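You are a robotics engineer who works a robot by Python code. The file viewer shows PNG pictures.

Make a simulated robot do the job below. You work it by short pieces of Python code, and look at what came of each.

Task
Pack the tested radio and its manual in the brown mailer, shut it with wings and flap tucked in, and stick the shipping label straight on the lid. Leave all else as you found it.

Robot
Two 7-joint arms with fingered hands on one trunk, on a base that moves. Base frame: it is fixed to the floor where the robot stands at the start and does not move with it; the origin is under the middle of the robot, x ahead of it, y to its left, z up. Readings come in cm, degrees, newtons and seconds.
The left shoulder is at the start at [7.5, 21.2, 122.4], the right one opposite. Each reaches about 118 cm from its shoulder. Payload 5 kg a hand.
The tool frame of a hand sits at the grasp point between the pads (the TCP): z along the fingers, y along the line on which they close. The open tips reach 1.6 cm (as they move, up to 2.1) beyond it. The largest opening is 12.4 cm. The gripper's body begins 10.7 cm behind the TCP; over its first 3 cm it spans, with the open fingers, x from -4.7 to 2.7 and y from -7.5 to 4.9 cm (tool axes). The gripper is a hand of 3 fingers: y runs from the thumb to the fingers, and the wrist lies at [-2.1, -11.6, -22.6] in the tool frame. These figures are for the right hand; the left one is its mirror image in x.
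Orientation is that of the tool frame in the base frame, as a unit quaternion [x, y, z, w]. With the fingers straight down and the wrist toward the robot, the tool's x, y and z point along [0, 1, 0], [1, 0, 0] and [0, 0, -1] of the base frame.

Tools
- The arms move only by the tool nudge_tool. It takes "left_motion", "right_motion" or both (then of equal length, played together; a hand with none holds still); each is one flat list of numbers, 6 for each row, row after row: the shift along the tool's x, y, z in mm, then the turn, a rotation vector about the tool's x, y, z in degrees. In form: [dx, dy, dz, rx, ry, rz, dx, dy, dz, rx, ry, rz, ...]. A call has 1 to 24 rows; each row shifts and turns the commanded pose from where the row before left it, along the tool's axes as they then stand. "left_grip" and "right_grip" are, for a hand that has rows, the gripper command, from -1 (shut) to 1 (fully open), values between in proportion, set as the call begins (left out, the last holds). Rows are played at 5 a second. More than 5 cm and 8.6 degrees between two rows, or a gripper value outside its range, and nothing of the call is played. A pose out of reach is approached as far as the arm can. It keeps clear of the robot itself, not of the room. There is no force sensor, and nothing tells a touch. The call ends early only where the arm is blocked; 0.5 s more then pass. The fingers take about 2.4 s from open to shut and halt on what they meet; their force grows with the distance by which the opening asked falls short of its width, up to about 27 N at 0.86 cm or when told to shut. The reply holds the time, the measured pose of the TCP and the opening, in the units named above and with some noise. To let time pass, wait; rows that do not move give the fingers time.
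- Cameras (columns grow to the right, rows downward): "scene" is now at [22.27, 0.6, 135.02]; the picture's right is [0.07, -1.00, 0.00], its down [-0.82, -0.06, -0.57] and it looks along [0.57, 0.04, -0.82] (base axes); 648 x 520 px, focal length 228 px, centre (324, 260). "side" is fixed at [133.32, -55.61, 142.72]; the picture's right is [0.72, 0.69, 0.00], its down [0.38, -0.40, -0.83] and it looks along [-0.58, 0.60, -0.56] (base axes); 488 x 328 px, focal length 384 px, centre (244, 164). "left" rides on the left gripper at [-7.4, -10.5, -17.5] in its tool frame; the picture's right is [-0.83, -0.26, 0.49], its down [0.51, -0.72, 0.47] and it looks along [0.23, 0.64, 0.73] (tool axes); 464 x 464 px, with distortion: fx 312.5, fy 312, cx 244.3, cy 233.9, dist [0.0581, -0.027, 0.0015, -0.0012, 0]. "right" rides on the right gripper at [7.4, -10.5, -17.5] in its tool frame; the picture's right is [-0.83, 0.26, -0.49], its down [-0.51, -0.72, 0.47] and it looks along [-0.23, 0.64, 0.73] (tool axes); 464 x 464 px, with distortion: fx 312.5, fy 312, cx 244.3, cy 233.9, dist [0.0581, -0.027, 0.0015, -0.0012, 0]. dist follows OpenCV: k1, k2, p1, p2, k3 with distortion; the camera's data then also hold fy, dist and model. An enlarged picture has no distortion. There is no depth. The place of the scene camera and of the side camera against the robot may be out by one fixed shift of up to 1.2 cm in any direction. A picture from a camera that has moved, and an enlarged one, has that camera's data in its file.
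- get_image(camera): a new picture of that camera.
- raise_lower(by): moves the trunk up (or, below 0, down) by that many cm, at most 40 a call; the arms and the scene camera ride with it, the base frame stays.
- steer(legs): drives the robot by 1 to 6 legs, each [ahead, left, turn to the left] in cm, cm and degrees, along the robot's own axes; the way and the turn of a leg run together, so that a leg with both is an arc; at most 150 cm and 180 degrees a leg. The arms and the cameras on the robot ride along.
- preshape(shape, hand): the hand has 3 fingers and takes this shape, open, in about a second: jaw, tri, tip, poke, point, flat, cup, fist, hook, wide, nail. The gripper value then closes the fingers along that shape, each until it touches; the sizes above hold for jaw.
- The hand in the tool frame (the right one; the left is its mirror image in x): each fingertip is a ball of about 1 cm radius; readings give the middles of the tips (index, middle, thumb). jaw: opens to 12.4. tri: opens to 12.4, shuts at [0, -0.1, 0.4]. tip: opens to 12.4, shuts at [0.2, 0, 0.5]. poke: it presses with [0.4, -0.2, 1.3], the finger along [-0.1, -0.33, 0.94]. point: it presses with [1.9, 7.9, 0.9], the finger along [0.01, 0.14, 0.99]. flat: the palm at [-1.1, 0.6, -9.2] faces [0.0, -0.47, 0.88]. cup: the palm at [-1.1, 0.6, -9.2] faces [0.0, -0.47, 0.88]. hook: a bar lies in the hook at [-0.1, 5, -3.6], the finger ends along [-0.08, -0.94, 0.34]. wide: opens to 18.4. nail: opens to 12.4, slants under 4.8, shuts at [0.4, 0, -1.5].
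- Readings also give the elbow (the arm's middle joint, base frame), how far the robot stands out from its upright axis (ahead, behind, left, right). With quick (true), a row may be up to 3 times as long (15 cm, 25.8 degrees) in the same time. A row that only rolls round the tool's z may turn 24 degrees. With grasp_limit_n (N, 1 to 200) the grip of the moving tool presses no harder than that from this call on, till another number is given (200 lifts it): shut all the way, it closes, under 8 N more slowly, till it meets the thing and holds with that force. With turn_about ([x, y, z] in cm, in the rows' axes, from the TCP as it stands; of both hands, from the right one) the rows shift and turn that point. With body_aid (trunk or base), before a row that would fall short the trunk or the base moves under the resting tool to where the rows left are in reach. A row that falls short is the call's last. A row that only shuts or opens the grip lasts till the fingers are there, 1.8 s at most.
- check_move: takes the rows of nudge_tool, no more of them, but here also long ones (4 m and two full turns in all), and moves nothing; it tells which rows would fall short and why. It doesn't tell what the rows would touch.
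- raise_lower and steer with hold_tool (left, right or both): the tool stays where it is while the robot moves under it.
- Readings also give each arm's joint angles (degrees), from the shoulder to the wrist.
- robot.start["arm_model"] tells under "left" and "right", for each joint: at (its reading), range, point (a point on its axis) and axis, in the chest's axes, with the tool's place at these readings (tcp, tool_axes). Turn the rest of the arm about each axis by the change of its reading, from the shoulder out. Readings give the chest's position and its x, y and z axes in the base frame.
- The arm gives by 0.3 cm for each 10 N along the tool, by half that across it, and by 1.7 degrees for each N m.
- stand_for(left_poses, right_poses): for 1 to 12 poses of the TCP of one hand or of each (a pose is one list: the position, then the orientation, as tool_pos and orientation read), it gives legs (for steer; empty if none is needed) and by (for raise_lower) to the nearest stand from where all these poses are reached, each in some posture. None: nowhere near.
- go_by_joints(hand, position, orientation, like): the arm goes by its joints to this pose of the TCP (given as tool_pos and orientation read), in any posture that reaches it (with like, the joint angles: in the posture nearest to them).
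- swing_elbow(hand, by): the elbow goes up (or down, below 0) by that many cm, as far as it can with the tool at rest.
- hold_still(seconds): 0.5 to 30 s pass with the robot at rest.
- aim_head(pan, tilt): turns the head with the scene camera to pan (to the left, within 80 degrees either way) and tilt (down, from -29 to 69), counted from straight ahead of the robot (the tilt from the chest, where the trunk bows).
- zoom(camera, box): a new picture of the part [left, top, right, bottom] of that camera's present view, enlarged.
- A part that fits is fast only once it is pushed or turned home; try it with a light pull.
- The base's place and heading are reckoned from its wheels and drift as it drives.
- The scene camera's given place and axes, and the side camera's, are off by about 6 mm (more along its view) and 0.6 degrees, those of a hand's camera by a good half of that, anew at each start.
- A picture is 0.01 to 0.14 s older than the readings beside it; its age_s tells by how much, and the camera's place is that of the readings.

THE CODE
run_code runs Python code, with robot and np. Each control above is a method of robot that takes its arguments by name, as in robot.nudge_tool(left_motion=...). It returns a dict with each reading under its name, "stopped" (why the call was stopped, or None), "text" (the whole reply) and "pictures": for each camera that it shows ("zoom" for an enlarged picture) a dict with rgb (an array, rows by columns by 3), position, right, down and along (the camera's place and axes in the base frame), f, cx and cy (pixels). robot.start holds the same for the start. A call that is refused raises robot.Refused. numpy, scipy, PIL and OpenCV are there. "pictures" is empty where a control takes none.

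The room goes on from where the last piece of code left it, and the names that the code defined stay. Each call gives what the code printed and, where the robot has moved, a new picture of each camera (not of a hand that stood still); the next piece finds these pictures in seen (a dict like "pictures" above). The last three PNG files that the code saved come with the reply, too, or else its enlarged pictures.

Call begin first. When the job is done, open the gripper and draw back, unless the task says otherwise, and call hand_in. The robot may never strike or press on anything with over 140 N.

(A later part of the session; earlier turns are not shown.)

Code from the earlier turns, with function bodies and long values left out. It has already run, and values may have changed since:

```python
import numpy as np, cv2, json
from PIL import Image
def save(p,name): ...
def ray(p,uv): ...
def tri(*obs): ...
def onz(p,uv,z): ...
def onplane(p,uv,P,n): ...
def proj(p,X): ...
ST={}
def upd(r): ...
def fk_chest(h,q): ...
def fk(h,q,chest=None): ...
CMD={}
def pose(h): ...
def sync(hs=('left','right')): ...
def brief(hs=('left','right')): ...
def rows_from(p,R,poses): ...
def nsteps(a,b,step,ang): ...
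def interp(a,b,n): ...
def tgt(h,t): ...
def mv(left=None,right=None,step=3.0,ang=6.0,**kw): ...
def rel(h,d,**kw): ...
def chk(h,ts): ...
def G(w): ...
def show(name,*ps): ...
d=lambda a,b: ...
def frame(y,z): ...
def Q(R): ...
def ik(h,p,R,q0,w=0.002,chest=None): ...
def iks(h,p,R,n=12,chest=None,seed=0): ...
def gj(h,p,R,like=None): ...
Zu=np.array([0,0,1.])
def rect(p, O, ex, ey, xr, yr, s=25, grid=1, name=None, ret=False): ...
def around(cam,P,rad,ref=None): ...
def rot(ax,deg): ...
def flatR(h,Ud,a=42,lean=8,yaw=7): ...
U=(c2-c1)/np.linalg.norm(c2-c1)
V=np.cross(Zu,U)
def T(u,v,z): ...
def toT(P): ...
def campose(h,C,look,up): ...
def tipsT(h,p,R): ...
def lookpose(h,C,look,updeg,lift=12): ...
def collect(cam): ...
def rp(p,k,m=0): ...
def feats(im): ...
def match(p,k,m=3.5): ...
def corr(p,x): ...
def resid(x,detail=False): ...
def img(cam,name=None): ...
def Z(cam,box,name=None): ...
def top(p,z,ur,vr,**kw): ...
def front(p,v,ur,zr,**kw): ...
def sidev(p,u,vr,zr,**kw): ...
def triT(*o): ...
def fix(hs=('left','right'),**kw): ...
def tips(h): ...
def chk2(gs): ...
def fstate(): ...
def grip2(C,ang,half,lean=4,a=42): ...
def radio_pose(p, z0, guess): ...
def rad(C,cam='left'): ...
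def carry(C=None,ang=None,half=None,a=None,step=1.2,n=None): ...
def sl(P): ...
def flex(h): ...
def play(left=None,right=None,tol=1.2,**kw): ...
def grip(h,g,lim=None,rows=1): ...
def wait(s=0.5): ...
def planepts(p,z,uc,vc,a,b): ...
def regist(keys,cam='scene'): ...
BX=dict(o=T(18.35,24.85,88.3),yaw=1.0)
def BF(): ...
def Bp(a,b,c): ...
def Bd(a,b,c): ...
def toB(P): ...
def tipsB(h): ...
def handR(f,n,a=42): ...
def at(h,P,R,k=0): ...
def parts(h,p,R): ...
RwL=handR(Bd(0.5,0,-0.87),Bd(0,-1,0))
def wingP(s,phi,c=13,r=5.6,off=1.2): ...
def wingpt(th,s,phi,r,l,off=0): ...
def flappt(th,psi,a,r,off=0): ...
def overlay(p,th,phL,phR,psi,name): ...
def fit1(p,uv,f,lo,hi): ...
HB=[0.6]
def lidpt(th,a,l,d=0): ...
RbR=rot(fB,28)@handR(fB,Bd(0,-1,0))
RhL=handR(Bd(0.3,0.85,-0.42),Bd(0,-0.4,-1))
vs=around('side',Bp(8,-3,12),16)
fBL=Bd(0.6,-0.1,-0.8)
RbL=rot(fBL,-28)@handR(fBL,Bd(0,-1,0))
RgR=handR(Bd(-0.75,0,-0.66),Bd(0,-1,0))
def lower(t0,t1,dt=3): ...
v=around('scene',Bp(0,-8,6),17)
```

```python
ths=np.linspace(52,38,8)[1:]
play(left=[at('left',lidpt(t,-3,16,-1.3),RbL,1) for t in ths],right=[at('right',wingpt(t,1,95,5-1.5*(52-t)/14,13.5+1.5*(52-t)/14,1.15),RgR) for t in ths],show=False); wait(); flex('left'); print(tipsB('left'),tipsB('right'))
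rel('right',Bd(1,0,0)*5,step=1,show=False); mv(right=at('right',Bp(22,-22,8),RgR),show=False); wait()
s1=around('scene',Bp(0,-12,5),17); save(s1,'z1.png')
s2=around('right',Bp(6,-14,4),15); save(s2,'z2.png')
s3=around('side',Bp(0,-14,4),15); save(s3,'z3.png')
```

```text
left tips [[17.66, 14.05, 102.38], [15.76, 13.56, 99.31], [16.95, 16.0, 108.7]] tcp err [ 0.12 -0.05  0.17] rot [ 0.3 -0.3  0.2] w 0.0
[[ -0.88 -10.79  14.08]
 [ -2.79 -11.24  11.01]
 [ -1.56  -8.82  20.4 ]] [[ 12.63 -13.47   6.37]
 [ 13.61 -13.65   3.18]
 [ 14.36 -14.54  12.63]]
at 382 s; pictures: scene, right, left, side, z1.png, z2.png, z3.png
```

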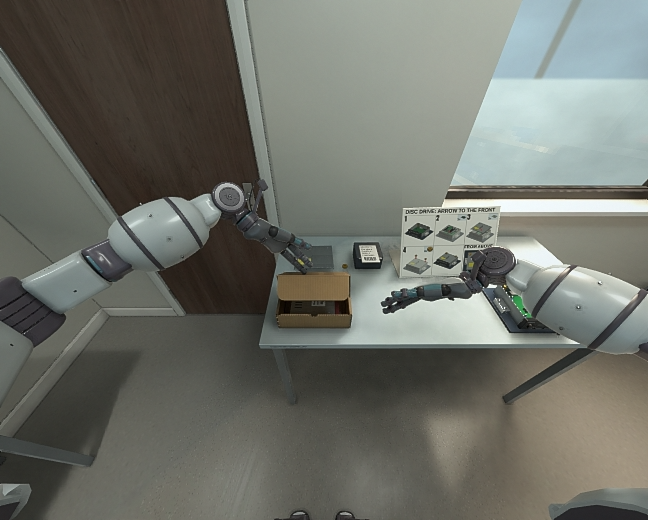

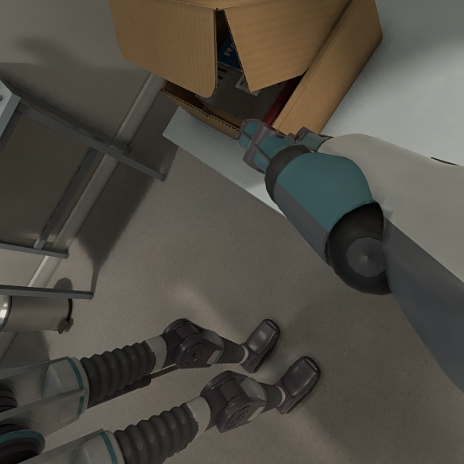

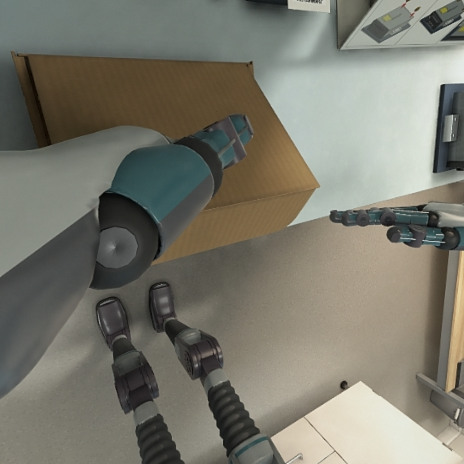

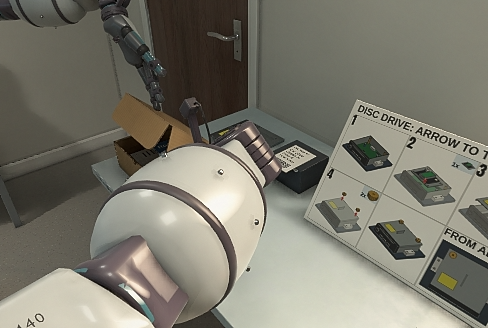

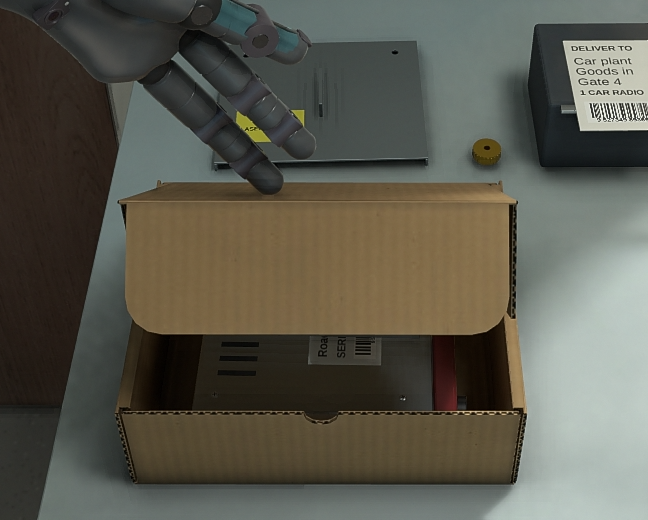

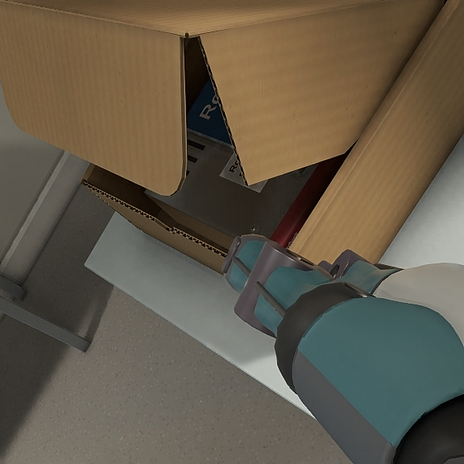

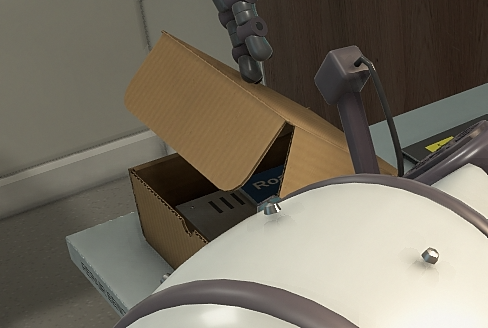

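```python
def triB(*o):
    X,e=tri(*o); return toB(X).round(2),e
print('corner R',triB((s1,(517,202)),(s2,(187,35))),triB((s1,(517,202)),(s3,(288,121))))
print('corner L',triB((s1,(118,202)),(s3,(163,30))))
print('tip R',triB((s1,(480,334)),(s2,(160,193))),triB((s1,(480,334)),(s3,(222,189))))
print('front wall L',triB((s1,(116,413)),(s3,(130,173))), 'notch', triB((s1,(304,413)),(s3,(173,208))))
rect(s1,Bp(0,0,0),Bd(1,0,0),Bd(0,1,0),(-16,16),(-23,3),s=26,name='z1.png')
sl_=around('left',Bp(6,-3,0),12); rect(sl_,Bp(0,0,0),Bd(1,0,0),Bd(0,1,0),(-6,16),(-10,4),s=36,name='z2.png')
```

```text
corner R (array([ 11.72, -15.04,  13.49]), np.float64(0.11)) (array([ 11.71, -15.01,  13.55]), np.float64(0.04))
corner L (array([-11.86, -14.57,  13.42]), np.float64(0.04))
tip R (array([  9.37, -20.81,   8.64]), np.float64(0.01)) (array([  9.43, -20.53,   8.27]), np.float64(0.02))
front wall L (array([-13.14, -20.02,  -0.48]), np.float64(0.13)) notch (array([ -1.11, -21.09,   1.43]), np.float64(0.15))
at 382 s; pictures: z1.png, z2.png
```

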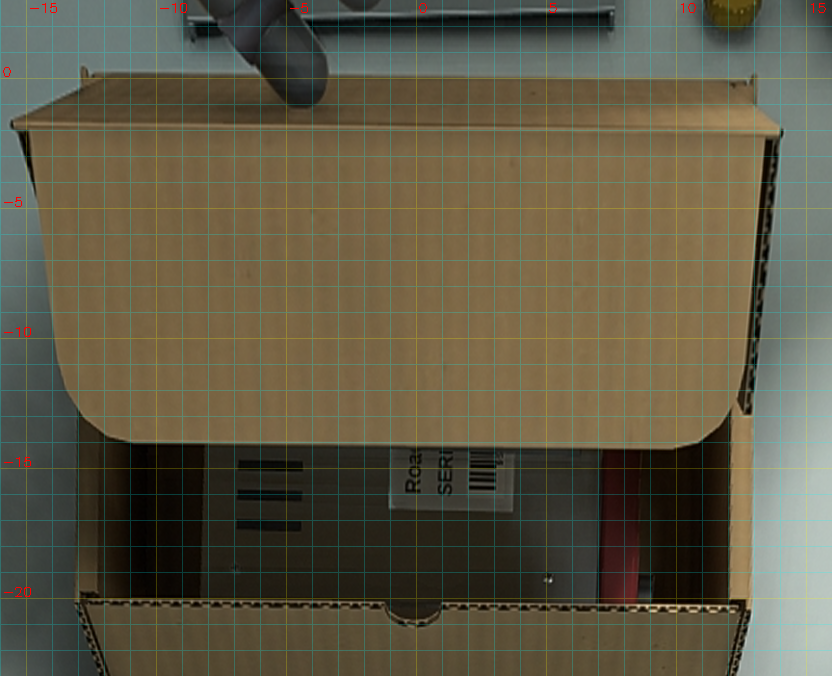

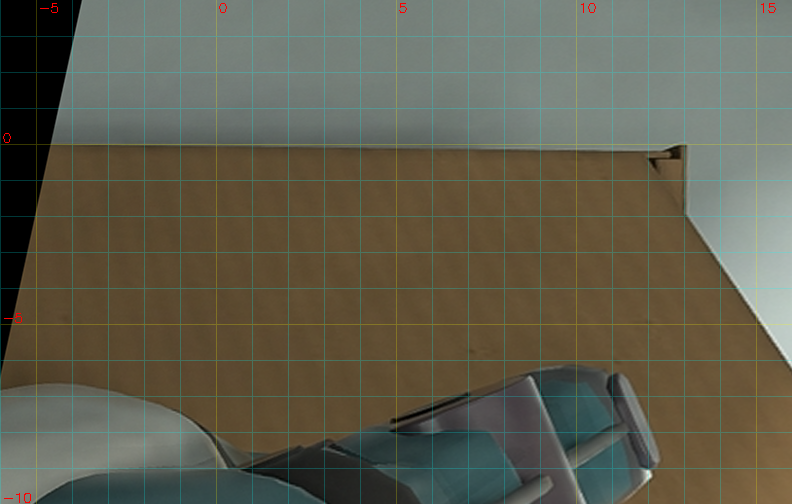

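```python
HB[0]=0; BX['yaw']=0.65
RfR=handR(Bd(-0.35,0.75,-0.55),Bd(0,-0.5,-1))
print(parts('right',*at('right',flappt(17,105,2.5,4,1.1),RfR,1)))
t0=at('right',Bp(8,-29,12),RfR,1); t1=at('right',flappt(42,84,2.5,4,3),RfR,1)
chk('right',[t0,t1,at('right',flappt(17,105,2.5,4,1.1),RfR,1)])
sync('right'); mv(right=at('right',Bp(20,-27,12),RgR),show=False); mv(right=t0); mv(right=t1,step=1.5,show=False); fix('right',show=False)
def both(seq,dl=-0.75,r=4):
    play(left=[at('left',lidpt(t,-3,15.7,dl),RbL,1) for t,p in seq],right=[at('right',flappt(t,p,2.5,r,1.05),RfR,1) for t,p in seq],show=False); wait(); flex('left'); flex('right'); print(tipsB('left')[1],tipsB('right')[1])
mv(right=at('right',flappt(42,84,2.5,4,1.2),RfR,1),step=0.6,show=False)
both([(42-12*s,84+23*min(1,s*1.4)) for s in np.linspace(0,1,12)[1:]])
s1=around('scene',Bp(0,-14,3),15); overlay(s1,30,95,90,107,'z1.png')
s3=around('side',Bp(0,-14,4),15); overlay(s3,30,95,90,107,'z2.png')
save(around('right',Bp(0,-19,3),12),'z3.png')
```

```text
{'index': [0.1, -22.5, 2.7], 'middle': [2.5, -20.4, 1.9], 'thumb': [-1.1, -28.5, 5.4], 'wrist': [14.4, -45.0, 18.1]}
right hand would fall short: row 1, 2 (row 1: joint 4 at its end (1 is at the shoulder); short by 4.9 cm and 15.0 degrees; another posture of the arm reaches the last pose; with body_aid the robot looks for a place from which the rows are in reach)
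right fingertips at the last pose, as now bent (base frame): [[57.8, -18.2, 91.1], [60.5, -16.7, 89.7], [55.7, -23.9, 93.8]]
right pos [ 69.77 -37.9   98.18] err [4.8  0.65 1.81] [-14.3  10.1   3.2] w 11.91 q [37.1, 69.6, -57.4, 143.9, 43.9, -53.8, 60.5] elb [118.45, -70.52, 121.24]
 t 385.7 stopped None chest [52.27, -73.25, 137.7]
SHORT right time: 385.7
left_tool_pos: [55.17, -14.34, 110.23]
left_orientation: [-0.016, 0.797, -0.509, 0.324]
left_gripper_width: 0.0
left_shape: flat
left_fingertips: [[-1.48, 11.25, -2.12], [1.44, 13.02, -2.26], [-5.18, 6.98, -5.81]]
left_joint angles: [68.3, 46.0, -63.1, 96.0, 111.5, -78.7, 66.0]
left_elbo
right pos [ 69.77 -37.9   98.18] err [4.8  0.65 1.81] [-14.3  10.1   3.2] w 11.91 q [37.1, 69.6, -57.4, 143.9, 43.9, -53.8, 60.5] elb [118.45, -70.52, 121.24]
 t 385.7 stopped None chest [52.27, -73.25, 137.7]
Traceback (most recent call last):
  File "code67", line 6, in <module>
    sync('right'); mv(right=at('right',Bp(20,-27,12),RgR),show=False); mv(right=t0); mv(right=t1,step=1.5,show=False); fix('right',show=False)
                                                                       ~~^^^^^^^^^^
  File "code7", line 41, in mv
    return play(**{h:interp(CMD[h],t,n) for h,t in T.items()},**kw)
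  File "code39", line 6, in play
    print('SHORT',h,r['text'][:300]); brief(h); sync(h); raise RuntimeError('short')
                                                         ^^^^^^^^^^^^^^^^^^^^^^^^^^^
RuntimeError: short
at 386 s; pictures: scene, right, side
```

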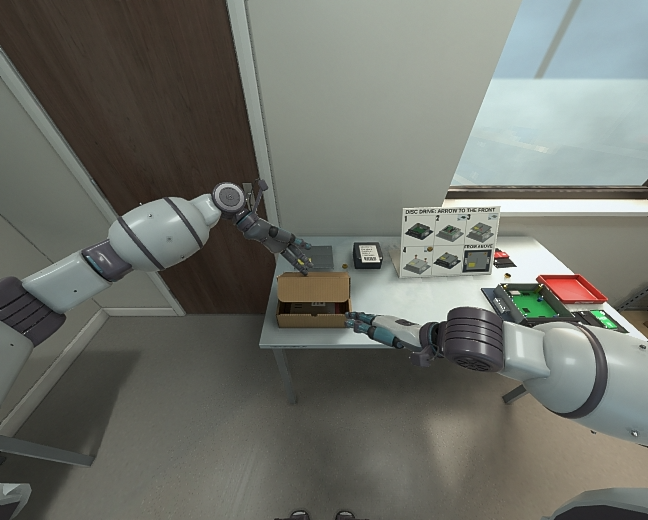

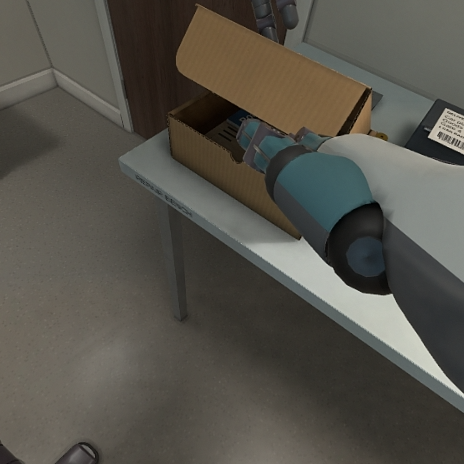

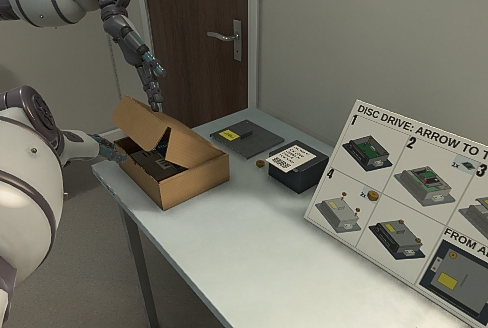

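```python
def chk(h,ts):
    ts=[tgt(h,t) for t in ts]
    tx=robot.check_move(**{h+'_motion':[float(x) for x in rows_from(*CMD[h],ts).ravel()]})['text']; print(tx.split('\n')[0]); return tx.startswith('every')
sync('right')
RfR=handR(Bd(-0.8,0.45,-0.35),Bd(0,-0.3,-1))
print(parts('right',*at('right',flappt(17,105,2.5,4,1.1),RfR,1)))
t1=at('right',flappt(42,84,2.5,4,3),RfR,1)
assert chk('right',[t1,at('right',flappt(17,105,2.5,4,1.1),RfR,1),at('right',Bp(4,-24,3),RfR,1)])
print(tipsB('right'))
mv(right=t1,step=1.5,show=False); fix('right',show=False)
def both(seq,dl=-0.75,r=4):
    play(left=[at('left',lidpt(t,-3,15.7,dl),RbL,1) for t,p in seq],right=[at('right',flappt(t,p,2.5,r,1.05),RfR,1) for t,p in seq],show=False); wait(); flex('left'); flex('right'); print(tipsB('left')[1],tipsB('right')[1])
mv(right=at('right',flappt(42,84,2.5,4,1.2),RfR,1),step=0.6,show=False)
both([(42-12*s,84+23*min(1,s*1.4)) for s in np.linspace(0,1,12)[1:]])
s1=around('scene',Bp(0,-14,3),15); overlay(s1,30,95,90,107,'z1.png')
s3=around('side',Bp(0,-14,4),15); overlay(s3,30,95,90,107,'z2.png')
save(around('right',Bp(0,-19,3),12),'z3.png')
```

```text
{'index': [1.9, -23.6, 2.7], 'middle': [2.5, -20.4, 1.9], 'thumb': [4.7, -29.4, 4.5], 'wrist': [29.0, -35.0, 11.7]}
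every row is in reach
[[ 10.17 -29.01  12.41]
 [ 12.21 -27.56  10.08]
 [  9.63 -34.04  16.57]]
left tips [[17.36, 12.07, 99.94], [15.62, 11.52, 97.04], [16.82, 13.92, 106.32]] tcp err [ 0.04 -0.13  0.19] rot [ 0.1 -0.3  0.2] w 0.0
right tips [[20.36, 2.13, 95.65], [21.0, 5.45, 94.74], [23.13, -3.6, 97.22]] tcp err [-0.12 -0.22  0.02] rot [0.6 0.1 0.4] w 11.91
[ -2.88 -13.3    8.74] [  2.43 -19.43   6.44]
at 395 s; pictures: scene, right, left, side, z1.png, z2.png, z3.png
```

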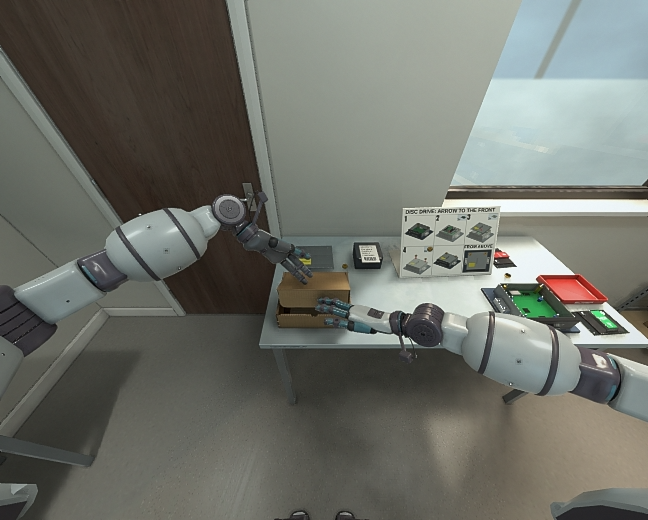

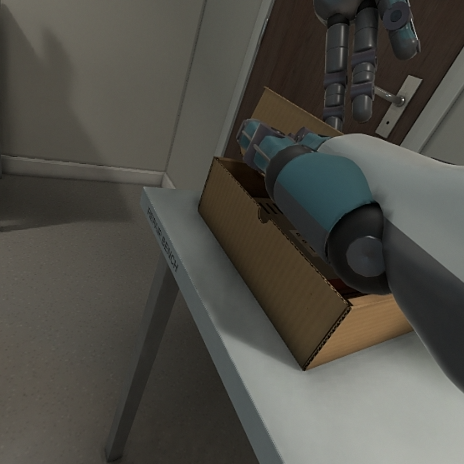

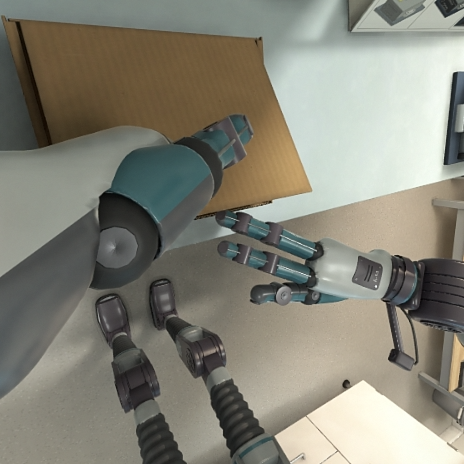

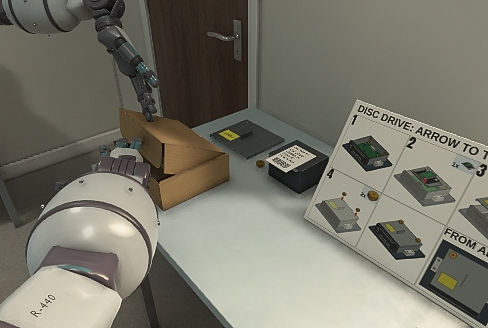

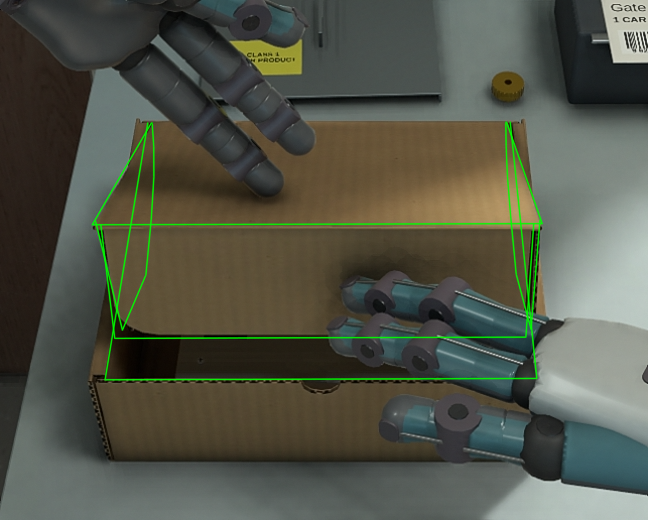

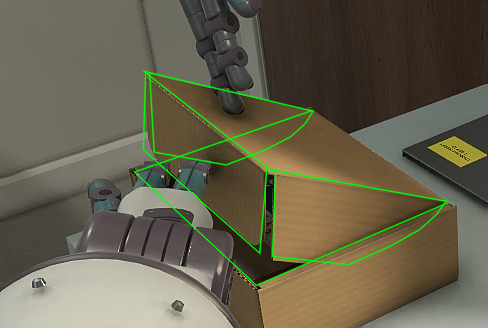

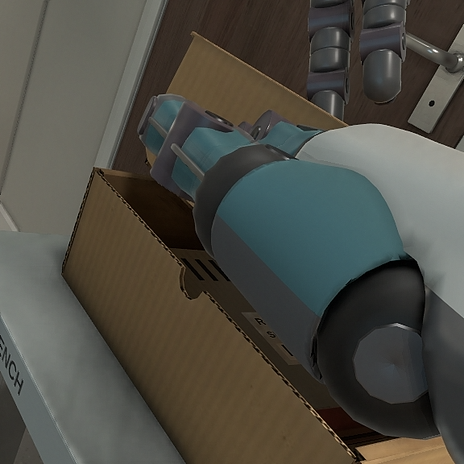

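```python
both([(t,107) for t in np.linspace(30,16,10)[1:]],r=3.6)
s1=around('scene',Bp(0,-14,3),15); overlay(s1,16,95,90,107,'z1.png')
save(around('side',Bp(0,-14,4),15),'z2.png')
save(around('right',Bp(0,-19,2),12),'z3.png')
```

```text
left tips [[17.38, 10.79, 96.47], [15.7, 9.74, 93.68], [16.85, 12.32, 102.99]] tcp err [ 0.03 -0.07  0.25] rot [ 0.5 -0.5  0.1] w 0.0
right tips [[20.39, 1.3, 91.0], [20.95, 4.53, 90.05], [23.14, -4.41, 92.67]] tcp err [-0.07 -0.2  -0.06] rot [-0.2 -0.3  0.2] w 11.91
[ -2.82 -15.08   5.38] [  2.37 -20.35   1.75]
at 398 s; pictures: scene, right, left, side, z1.png, z2.png, z3.png
```

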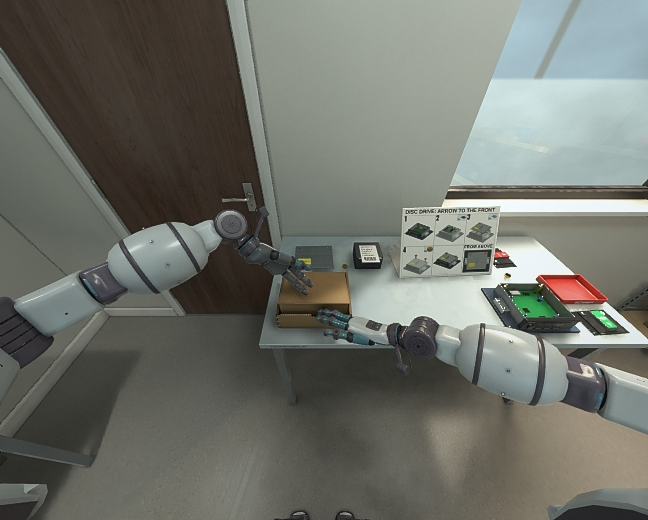

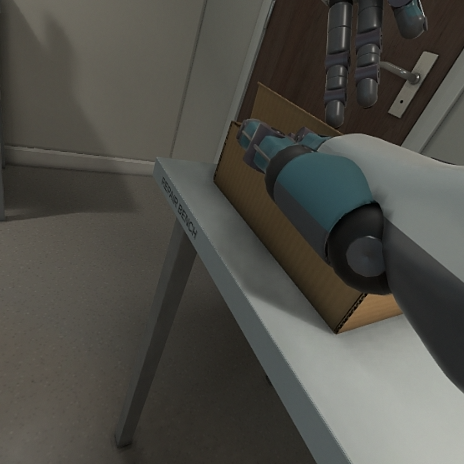

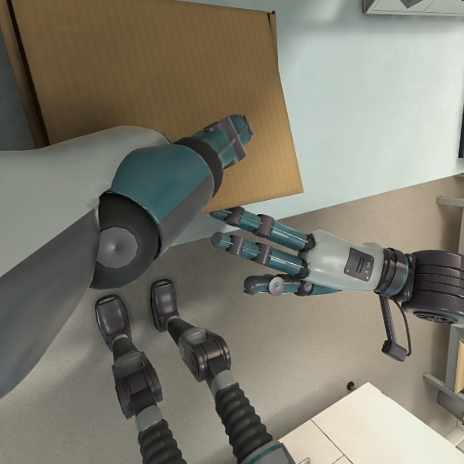

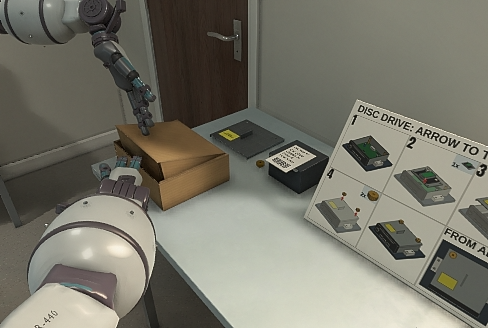

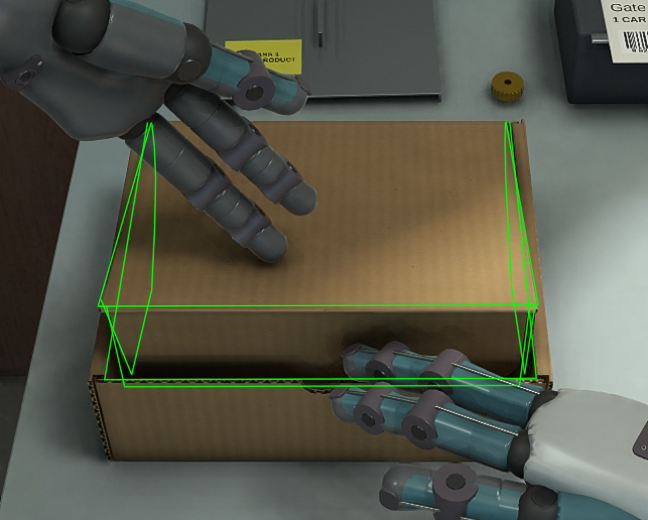

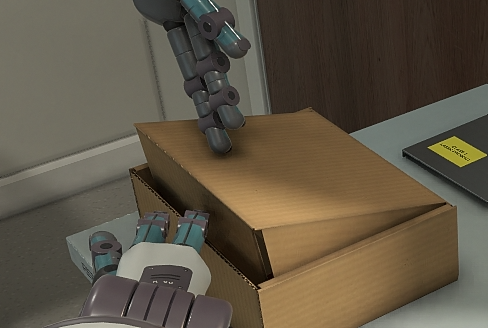

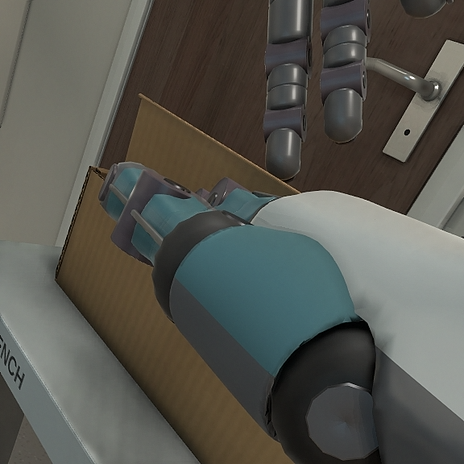

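```python
mv(right=at('right',Bp(3,-23,2.6),RfR,1),step=0.6,show=False); mv(right=at('right',Bp(24,-22,8),RgR,1),show=False)
save(around('side',Bp(0,-14,2),15),'z1.png')
for t0_,t1_ in((16,7),(7,2)):
    play(left=[at('left',lidpt(t,-3,15.7,-0.9),RbL,1) for t in np.linspace(t0_,t1_,8)[1:]],show=False); wait(); flex('left'); print(tipsB('left')[1])
s1=around('scene',Bp(0,-12,0),15); overlay(s1,2,95,90,92,'z2.png')
save(around('right',Bp(3,-14,0),15),'z3.png')
```

```text
left tips [[17.43, 10.26, 94.14], [15.68, 9.38, 91.23], [16.97, 11.92, 100.53]] tcp err [0.16 0.12 0.12] rot [ 0.  -0.3  0.2] w 0.0
[ -2.84 -15.44   2.93]
left tips [[17.38, 9.85, 92.92], [15.37, 9.65, 89.98], [16.85, 11.6, 99.22]] tcp err [ 0.02 -0.01  0.16] rot [ 0.1 -0.4  0.1] w 0.0
[ -3.15 -15.17   1.68]
at 407 s; pictures: scene, right, left, side, z1.png, z2.png, z3.png
```

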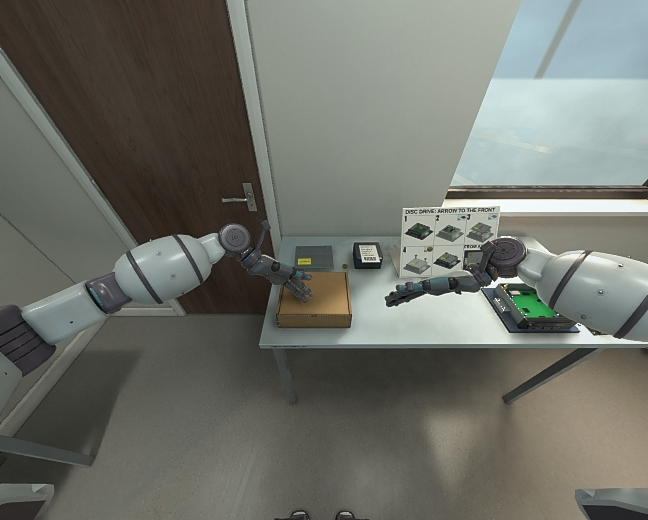

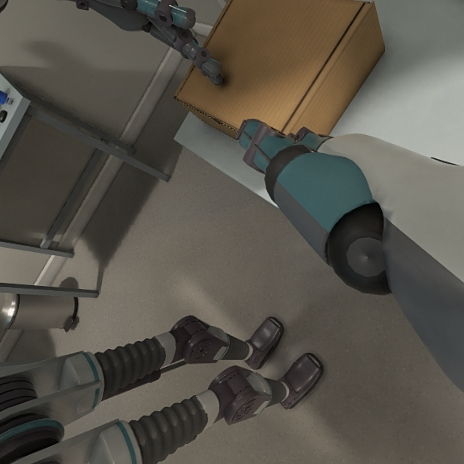

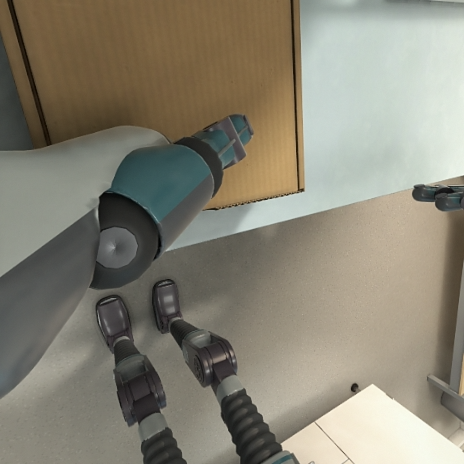

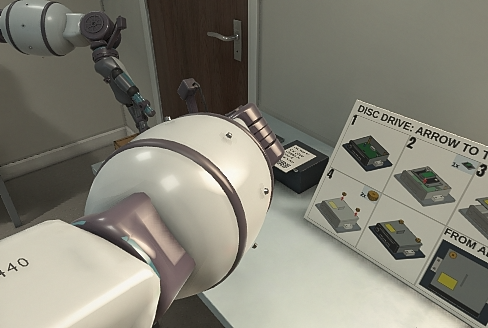

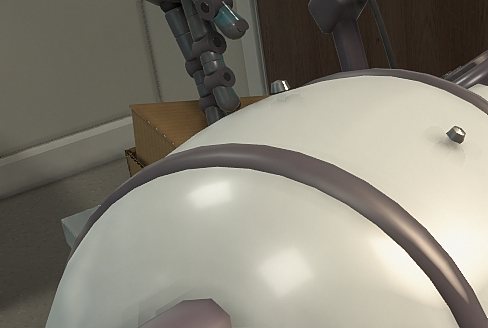

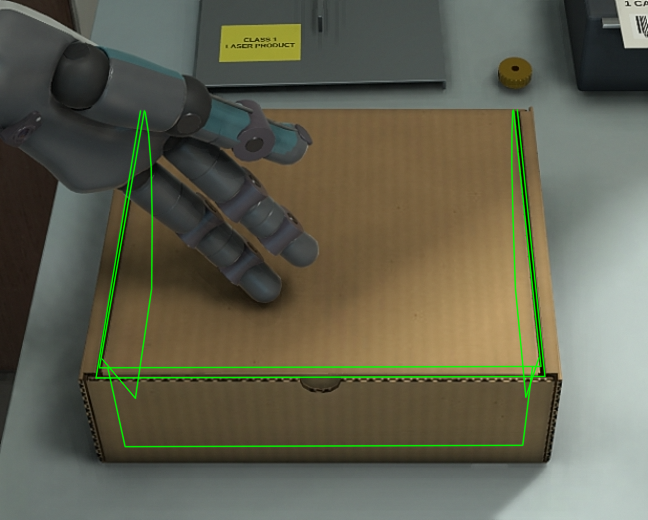

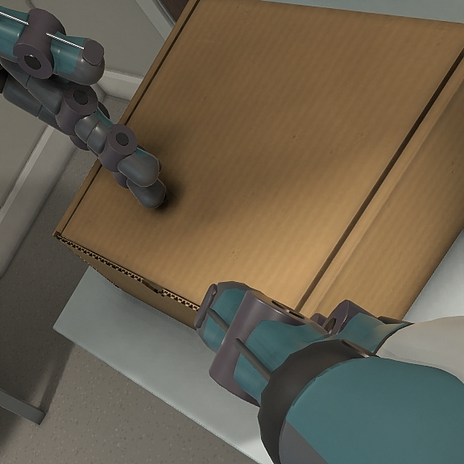

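```python
for c in(1.15,0.85,0.6):
    mv(left=at('left',Bp(-3,-15.7,c),RbL,1),step=0.15,show=False); wait(); flex('left'); print(c,tipsB('left')[1])
sA=around('scene',Bp(0,-12,0),15)
mv(left=at('left',Bp(-3,-15.7,4),RbL,1),step=0.5,show=False); mv(left=at('left',Bp(-22,-15,12),RbL,1),right=at('right',Bp(24,-8,16),RgR,1),show=False); wait(3)
sB=around('scene',Bp(0,-12,0),15)
Image.fromarray(np.hstack([sA['rgb'],sB['rgb']])).save('z1.png')
save(around('side',Bp(0,-12,-2),15),'z2.png'); save(around('left',Bp(-5,-14,0),12),'z3.png')
```

```text
left tips [[17.54, 9.52, 92.7], [15.85, 8.53, 89.86], [16.87, 11.52, 98.88]] tcp err [ 0.03 -0.04  0.11] rot [ 0.  -0.3  0. ] w 0.0
1.15 [ -2.69 -16.29   1.56]
left tips [[17.78, 9.38, 92.41], [16.04, 8.49, 89.46], [17.04, 11.47, 98.61]] tcp err [ 0.2  -0.1   0.14] rot [ 0.  -0.3  0. ] w 0.0
0.85 [ -2.5  -16.33   1.16]
left tips [[17.5, 9.58, 92.43], [15.82, 9.01, 89.51], [16.88, 11.47, 98.72]] tcp err [ 0.08 -0.12  0.39] rot [ 0.7 -0.1  0.3] w 0.0
0.6 [ -2.71 -15.81   1.21]
at 418 s; pictures: scene, right, left, side, z1.png, z2.png, z3.png
```

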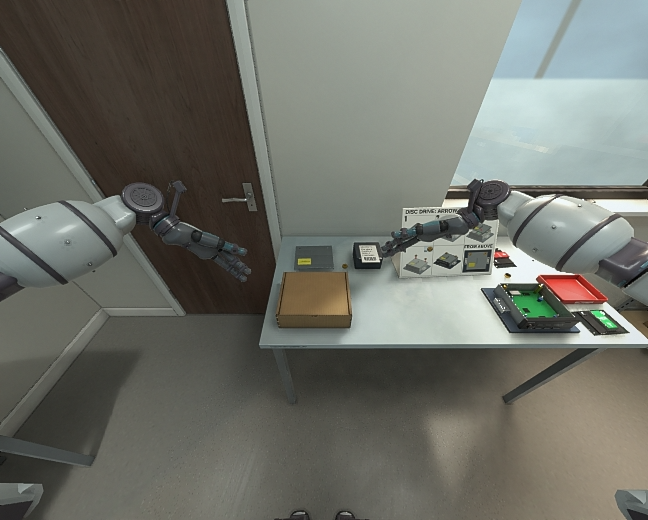

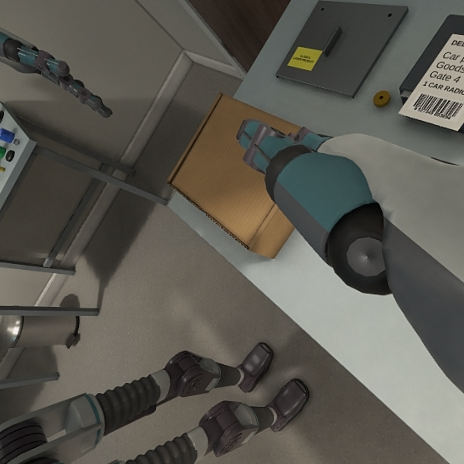

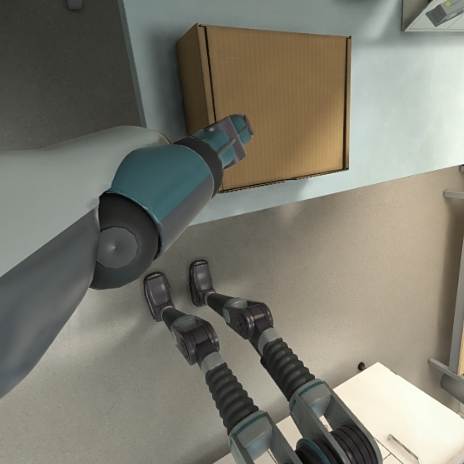

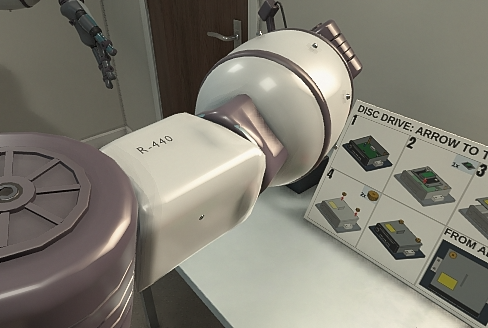

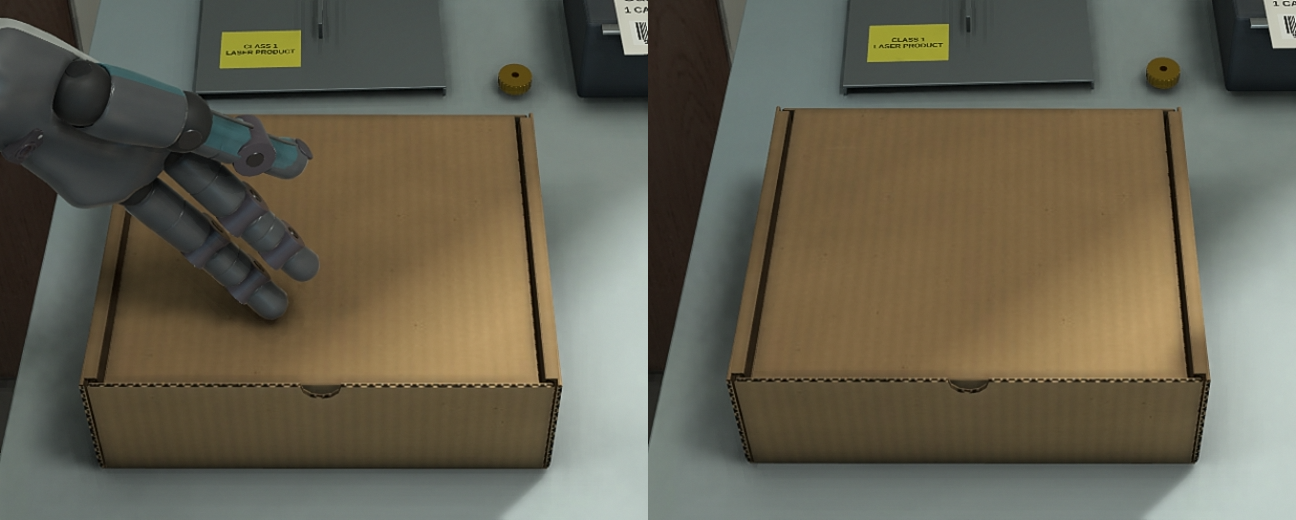

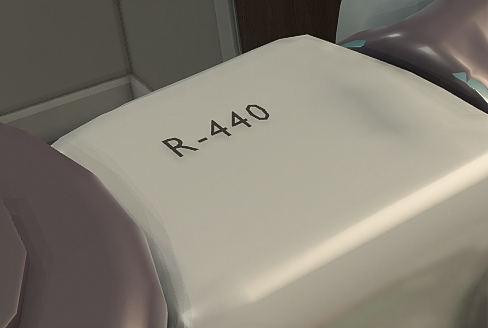

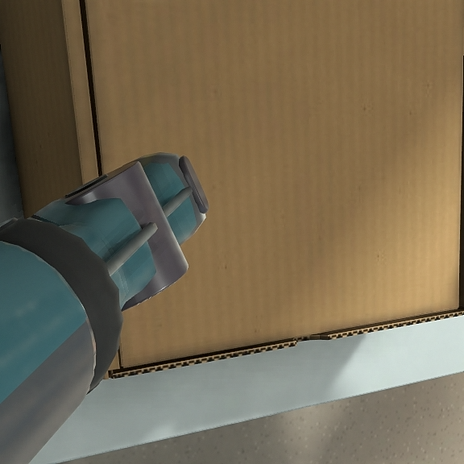

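```python
sync()
mv(right=(T(52,4,112),None),show=False)
upd(robot.preshape(shape='jaw',hand='right')); sync('right')
Rl=rot(Zu,0.9)@frame(-Zu,V)
for P in(T(46,8,106),T(42,25,87.6),T(42,32.3,87.6)):
    print([(round(m),q.round(0).tolist(),toT(e).round(0).tolist()) for m,q,e in iks('right',P,Rl,12)[:5]])
Rp=rot(U,-22)@frame(-Zu,V)
print([(round(m),q.round(0).tolist(),toT(e).round(0).tolist()) for m,q,e in iks('right',Bp(0,-16,4.5),Rp,12)[:5]])
print(ST['right_joint angles'])
```

```text
[(8, [32.0, 57.0, -46.0, 136.0, 9.0, -74.0, -115.0], [82.0, -37.0, 113.0]), (8, [58.0, 64.0, -77.0, 136.0, 9.0, -71.0, -99.0], [85.0, -32.0, 123.0]), (8, [43.0, 62.0, -60.0, 136.0, 9.0, -73.0, -107.0], [84.0, -35.0, 118.0]), (8, [32.0, 58.0, -47.0, 136.0, 9.0, -74.0, -114.0], [82.0, -37.0, 113.0]), (8, [57.0, 64.0, -76.0, 136.0, 9.0, -71.0, -100.0], [85.0, -32.0, 122.0])]
[(46, [38.0, 38.0, -55.0, 98.0, 1.0, -54.0, -118.0], [70.0, -30.0, 104.0]), (46, [43.0, 41.0, -63.0, 98.0, 1.0, -54.0, -111.0], [72.0, -28.0, 107.0]), (46, [38.0, 38.0, -55.0, 98.0, 1.0, -54.0, -117.0], [70.0, -30.0, 104.0]), (46, [48.0, 43.0, -70.0, 98.0, 1.0, -54.0, -106.0], [73.0, -26.0, 109.0]), (45, [71.0, 44.0, -102.0, 98.0, 2.0, -53.0, -83.0], [74.0, -18.0, 120.0])]
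[(57, [49.0, 36.0, -64.0, 87.0, 5.0, -49.0, -115.0], [69.0, -23.0, 108.0]), (57, [54.0, 38.0, -72.0, 87.0, 6.0, -48.0, -109.0], [70.0, -21.0, 110.0]), (50, [43.0, 34.0, -55.0, 87.0, 5.0, -49.0, -122.0], [67.0, -25.0, 105.0]), (49, [43.0, 33.0, -54.0, 87.0, 4.0, -49.0, -123.0], [67.0, -25.0, 104.0]), (38, [79.0, 38.0, -109.0, 87.0, 7.0, -46.0, -80.0], [70.0, -14.0, 123.0])]
[(28, [69.0, 26.0, -92.0, 113.0, 29.0, -87.0, -90.0], [60.0, -12.0, 116.0]), (25, [63.0, 25.0, -85.0, 113.0, 26.0, -90.0, -95.0], [60.0, -14.0, 112.0]), (21, [52.0, 23.0, -72.0, 113.0, 19.0, -94.0, -105.0], [59.0, -19.0, 105.0]), (20, [84.0, 23.0, -108.0, 113.0, -144.0, 79.0, 102.0], [59.0, -7.0, 125.0]), (16, [33.0, 13.0, -51.0, 113.0, 3.0, -99.0, -127.0], [51.0, -29.0, 95.0])]
[70.4, 64.0, -65.5, 88.5, 127.9, -84.3, 13.0]
at 421 s; pictures: scene, right, side
```

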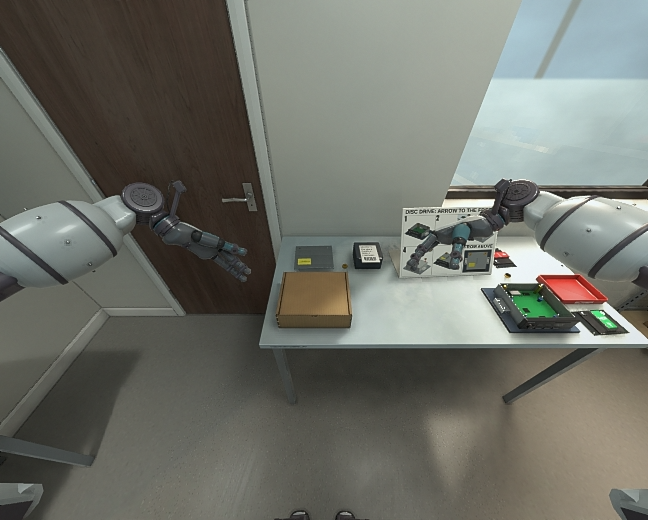

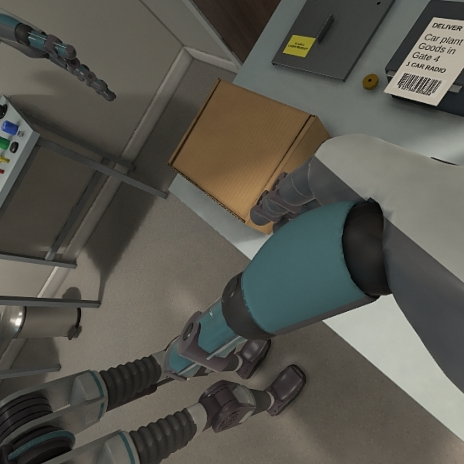

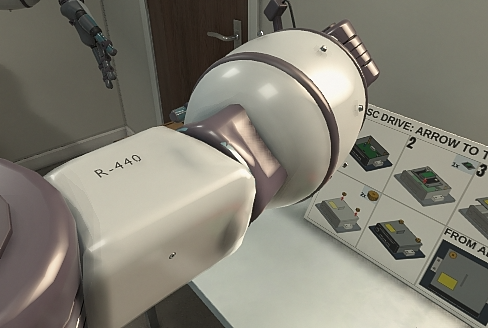

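```python
P=T(44,12,110); q,e=ik('right',P,Rl,[48,56,-65,128,8,-70,-107]); q0=np.array(ST['right_joint angles'])
path=np.array([toT(fk('right',q0+(q-q0)*s)[0]) for s in np.linspace(0,1,9)]); print(q.round(),e); print(path.round())
assert path[:,1].max()<20 and path[:,2].min()>100
gj('right',P,Rl,like=q)
mv(right=(T(42,22,90),Rl),rg=G(3.0)); fix('right',show=False); wait()
a1=around('side',T(42,36,86),8); a2=around('right',T(42,36,86),8); a3=around('scene',T(42,36,86),9)
save(a1,'z1.png'); save(a2,'z2.png'); top(a3,87.5,(32,52),(26,48),s=36,name='z3.png')
```

```text
[  52.   58.  -62.  133.   16.  -76. -109.] 0.00016069077025060316
[[ 52.   4. 112.]
 [ 53.   2. 106.]
 [ 54.   2. 101.]
 [ 55.   3.  97.]
 [ 55.   5.  96.]
 [ 54.   8.  97.]
 [ 52.  11. 100.]
 [ 48.  12. 104.]
 [ 44.  12. 110.]]
Traceback (most recent call last):
  File "code73", line 3, in <module>
    assert path[:,1].max()<20 and path[:,2].min()>100
           ^^^^^^^^^^^^^^^^^^^^^^^^^^^^^^^^^^^^^^^^^^
AssertionError
at 421 s; pictures: none, as the robot has not moved
```

```python
gj('right',P,Rl,like=q)
mv(right=(T(42,22,90),Rl),rg=G(3.0)); fix('right',show=False); wait()
a1=around('side',T(42,36,86),8); a2=around('right',T(42,36,86),8); a3=around('scene',T(42,36,86),9)
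save(a1,'z1.png'); save(a2,'z2.png'); top(a3,87.5,(32,52),(26,48),s=36,name='z3.png')
```

```text
right pos [ 84.37 -12.68 110.  ] err [0. 0. 0.] [0. 0. 0.] w 11.74 q [52.3, 57.8, -62.5, 133.0, 15.2, -76.1, -108.8] elb [115.25, -60.36, 118.42]
 t 425.1 stopped None chest [52.23, -73.3, 137.85]
right pos [84.25 -2.56 90.24] err [ 0.22 -0.06  0.24] [ 0.2 -0.2  0.1] w 3.27 q [45.8, 45.3, -68.0, 104.9, 1.0, -57.0, -106.5] elb [108.26, -56.82, 110.36]
 t 427.4 stopped None chest [52.23, -73.27, 137.85]
at 429 s; pictures: scene, right, side, z1.png, z2.png, z3.png
```

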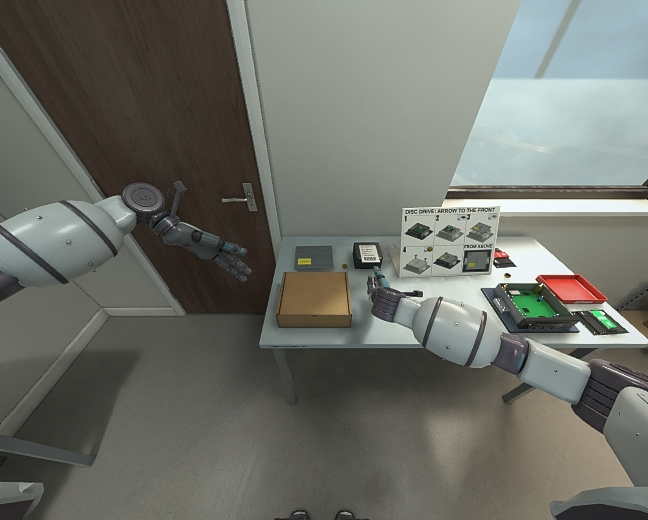

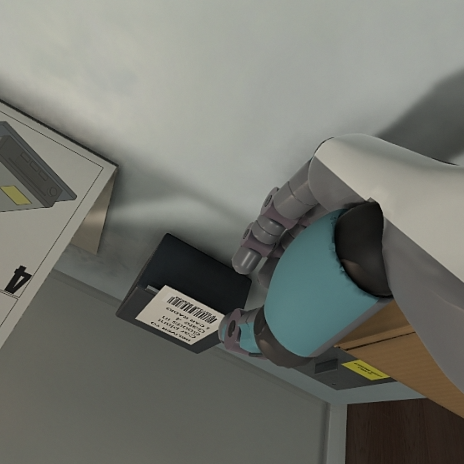

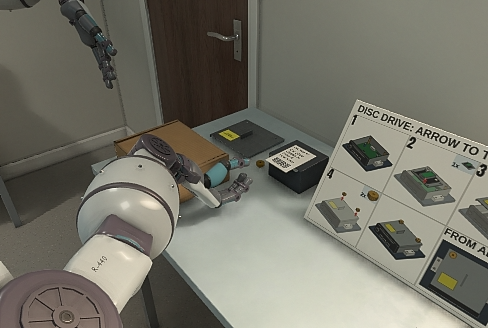

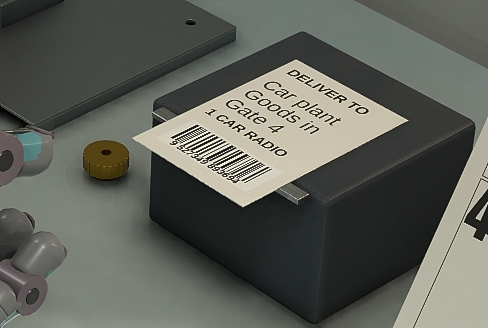

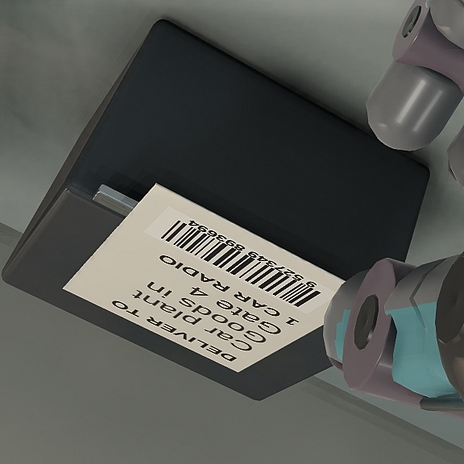

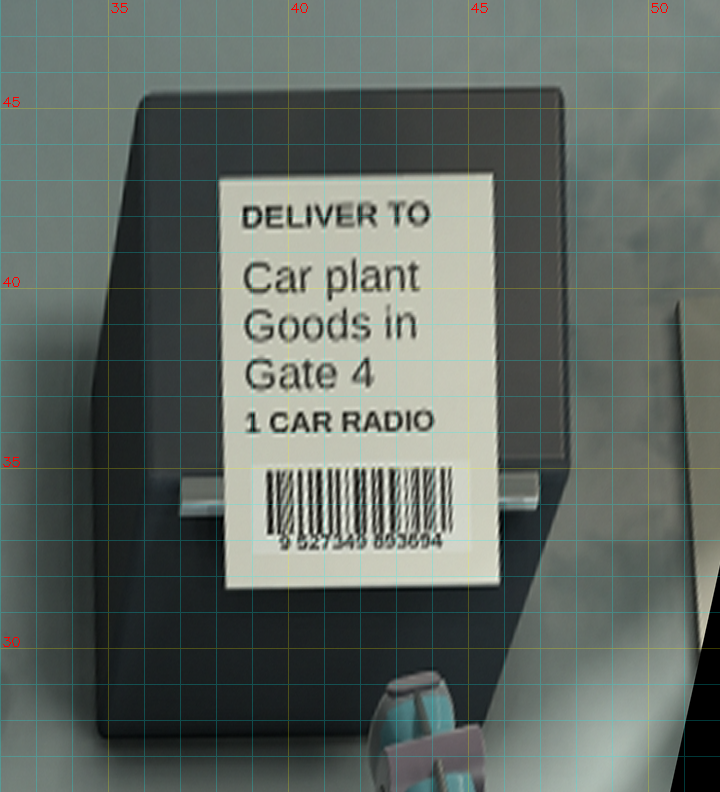

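```python
sp=lambda u,v:(a3,proj(a3,T(u,v,87.5))[0])
for n,o in dict(nr=[sp(45.87,31.8),(a1,(243,208)),(a2,(156,183))],nl=[sp(38.25,31.65),(a1,(132,138))],fr=[sp(45.68,43.2),(a1,(408,121)),(a2,(62,289))],fl=[sp(38.1,43.07),(a1,(294,59)),(a2,(237,371))],bar=[sp(46.93,34.15),(a1,(298,200)),(a2,(98,192))],barlow=[sp(46.9,33.85),(a1,(298,204)),(a2,(101,184))],bodytop=[sp(47.75,35.1),(a1,(325,203)),(a2,(67,186))]).items():
    print(n,triT(*o), triT(o[0],o[2]) if len(o)>2 else '')
print('body bottom',toT(onz(a1,(313,322),80)),toT(onz(a2,(162,18),80)))
flex('right'); print(ST['right_fingertips'])
```

```text
nr (array([45.82, 31.97, 87.39]), np.float64(0.28)) (array([45.7 , 31.34, 87.9 ]), np.float64(0.03))
nl (array([38.3 , 31.87, 87.28]), np.float64(0.01)) 
fr (array([45.65, 43.32, 87.46]), np.float64(0.27)) (array([45.53, 42.72, 87.87]), np.float64(0.02))
fl (array([38.08, 43.06, 87.54]), np.float64(0.18)) (array([38.05, 42.76, 87.76]), np.float64(0.01))
bar (array([46.93, 34.43, 87.33]), np.float64(0.27)) (array([46.8 , 33.77, 87.83]), np.float64(0.01))
barlow (array([46.98, 34.4 , 87.1 ]), np.float64(0.26)) (array([46.84, 33.72, 87.59]), np.float64(0.02))
bodytop (array([47.78, 35.42, 87.22]), np.float64(0.25)) (array([47.65, 34.88, 87.65]), np.float64(0.04))
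body bottom [47.85750505 35.36251493 80.        ] [47.56628442 35.59934935 80.        ]
right tips [[42.48, 22.49, 87.58], [40.18, 22.42, 87.5], [41.89, 22.42, 92.59]] tcp err [-0.23 -0.02  0.  ] rot [0.1 0.3 0.1] w 2.83
[[0.73, 2.42, 0.49], [-1.57, 2.51, 0.46], [0.11, -2.59, 0.45]]
at 429 s; pictures: none, as the robot has not moved
```

```python
mv(right=(T(42.3,28,87.7),Rl),step=1.5,show=False); fix('right',show=False)
mv(right=(T(42.3,32.1,87.7),Rl),step=0.6,show=False); wait(); flex('right')
a1=around('side',T(42,33,86),7); a2=around('right',T(42,34,87),6); a3=around('scene',T(42,36,86),9)
save(a1,'z1.png'); save(a2,'z2.png')
```

```text
right tips [[43.23, 32.49, 85.4], [40.93, 32.41, 85.3], [42.6, 32.47, 90.41]] tcp err [ 0.2  -0.1   0.12] rot [-0.3 -0.1  0.3] w 2.83
at 434 s; pictures: scene, right, side, z1.png, z2.png
```

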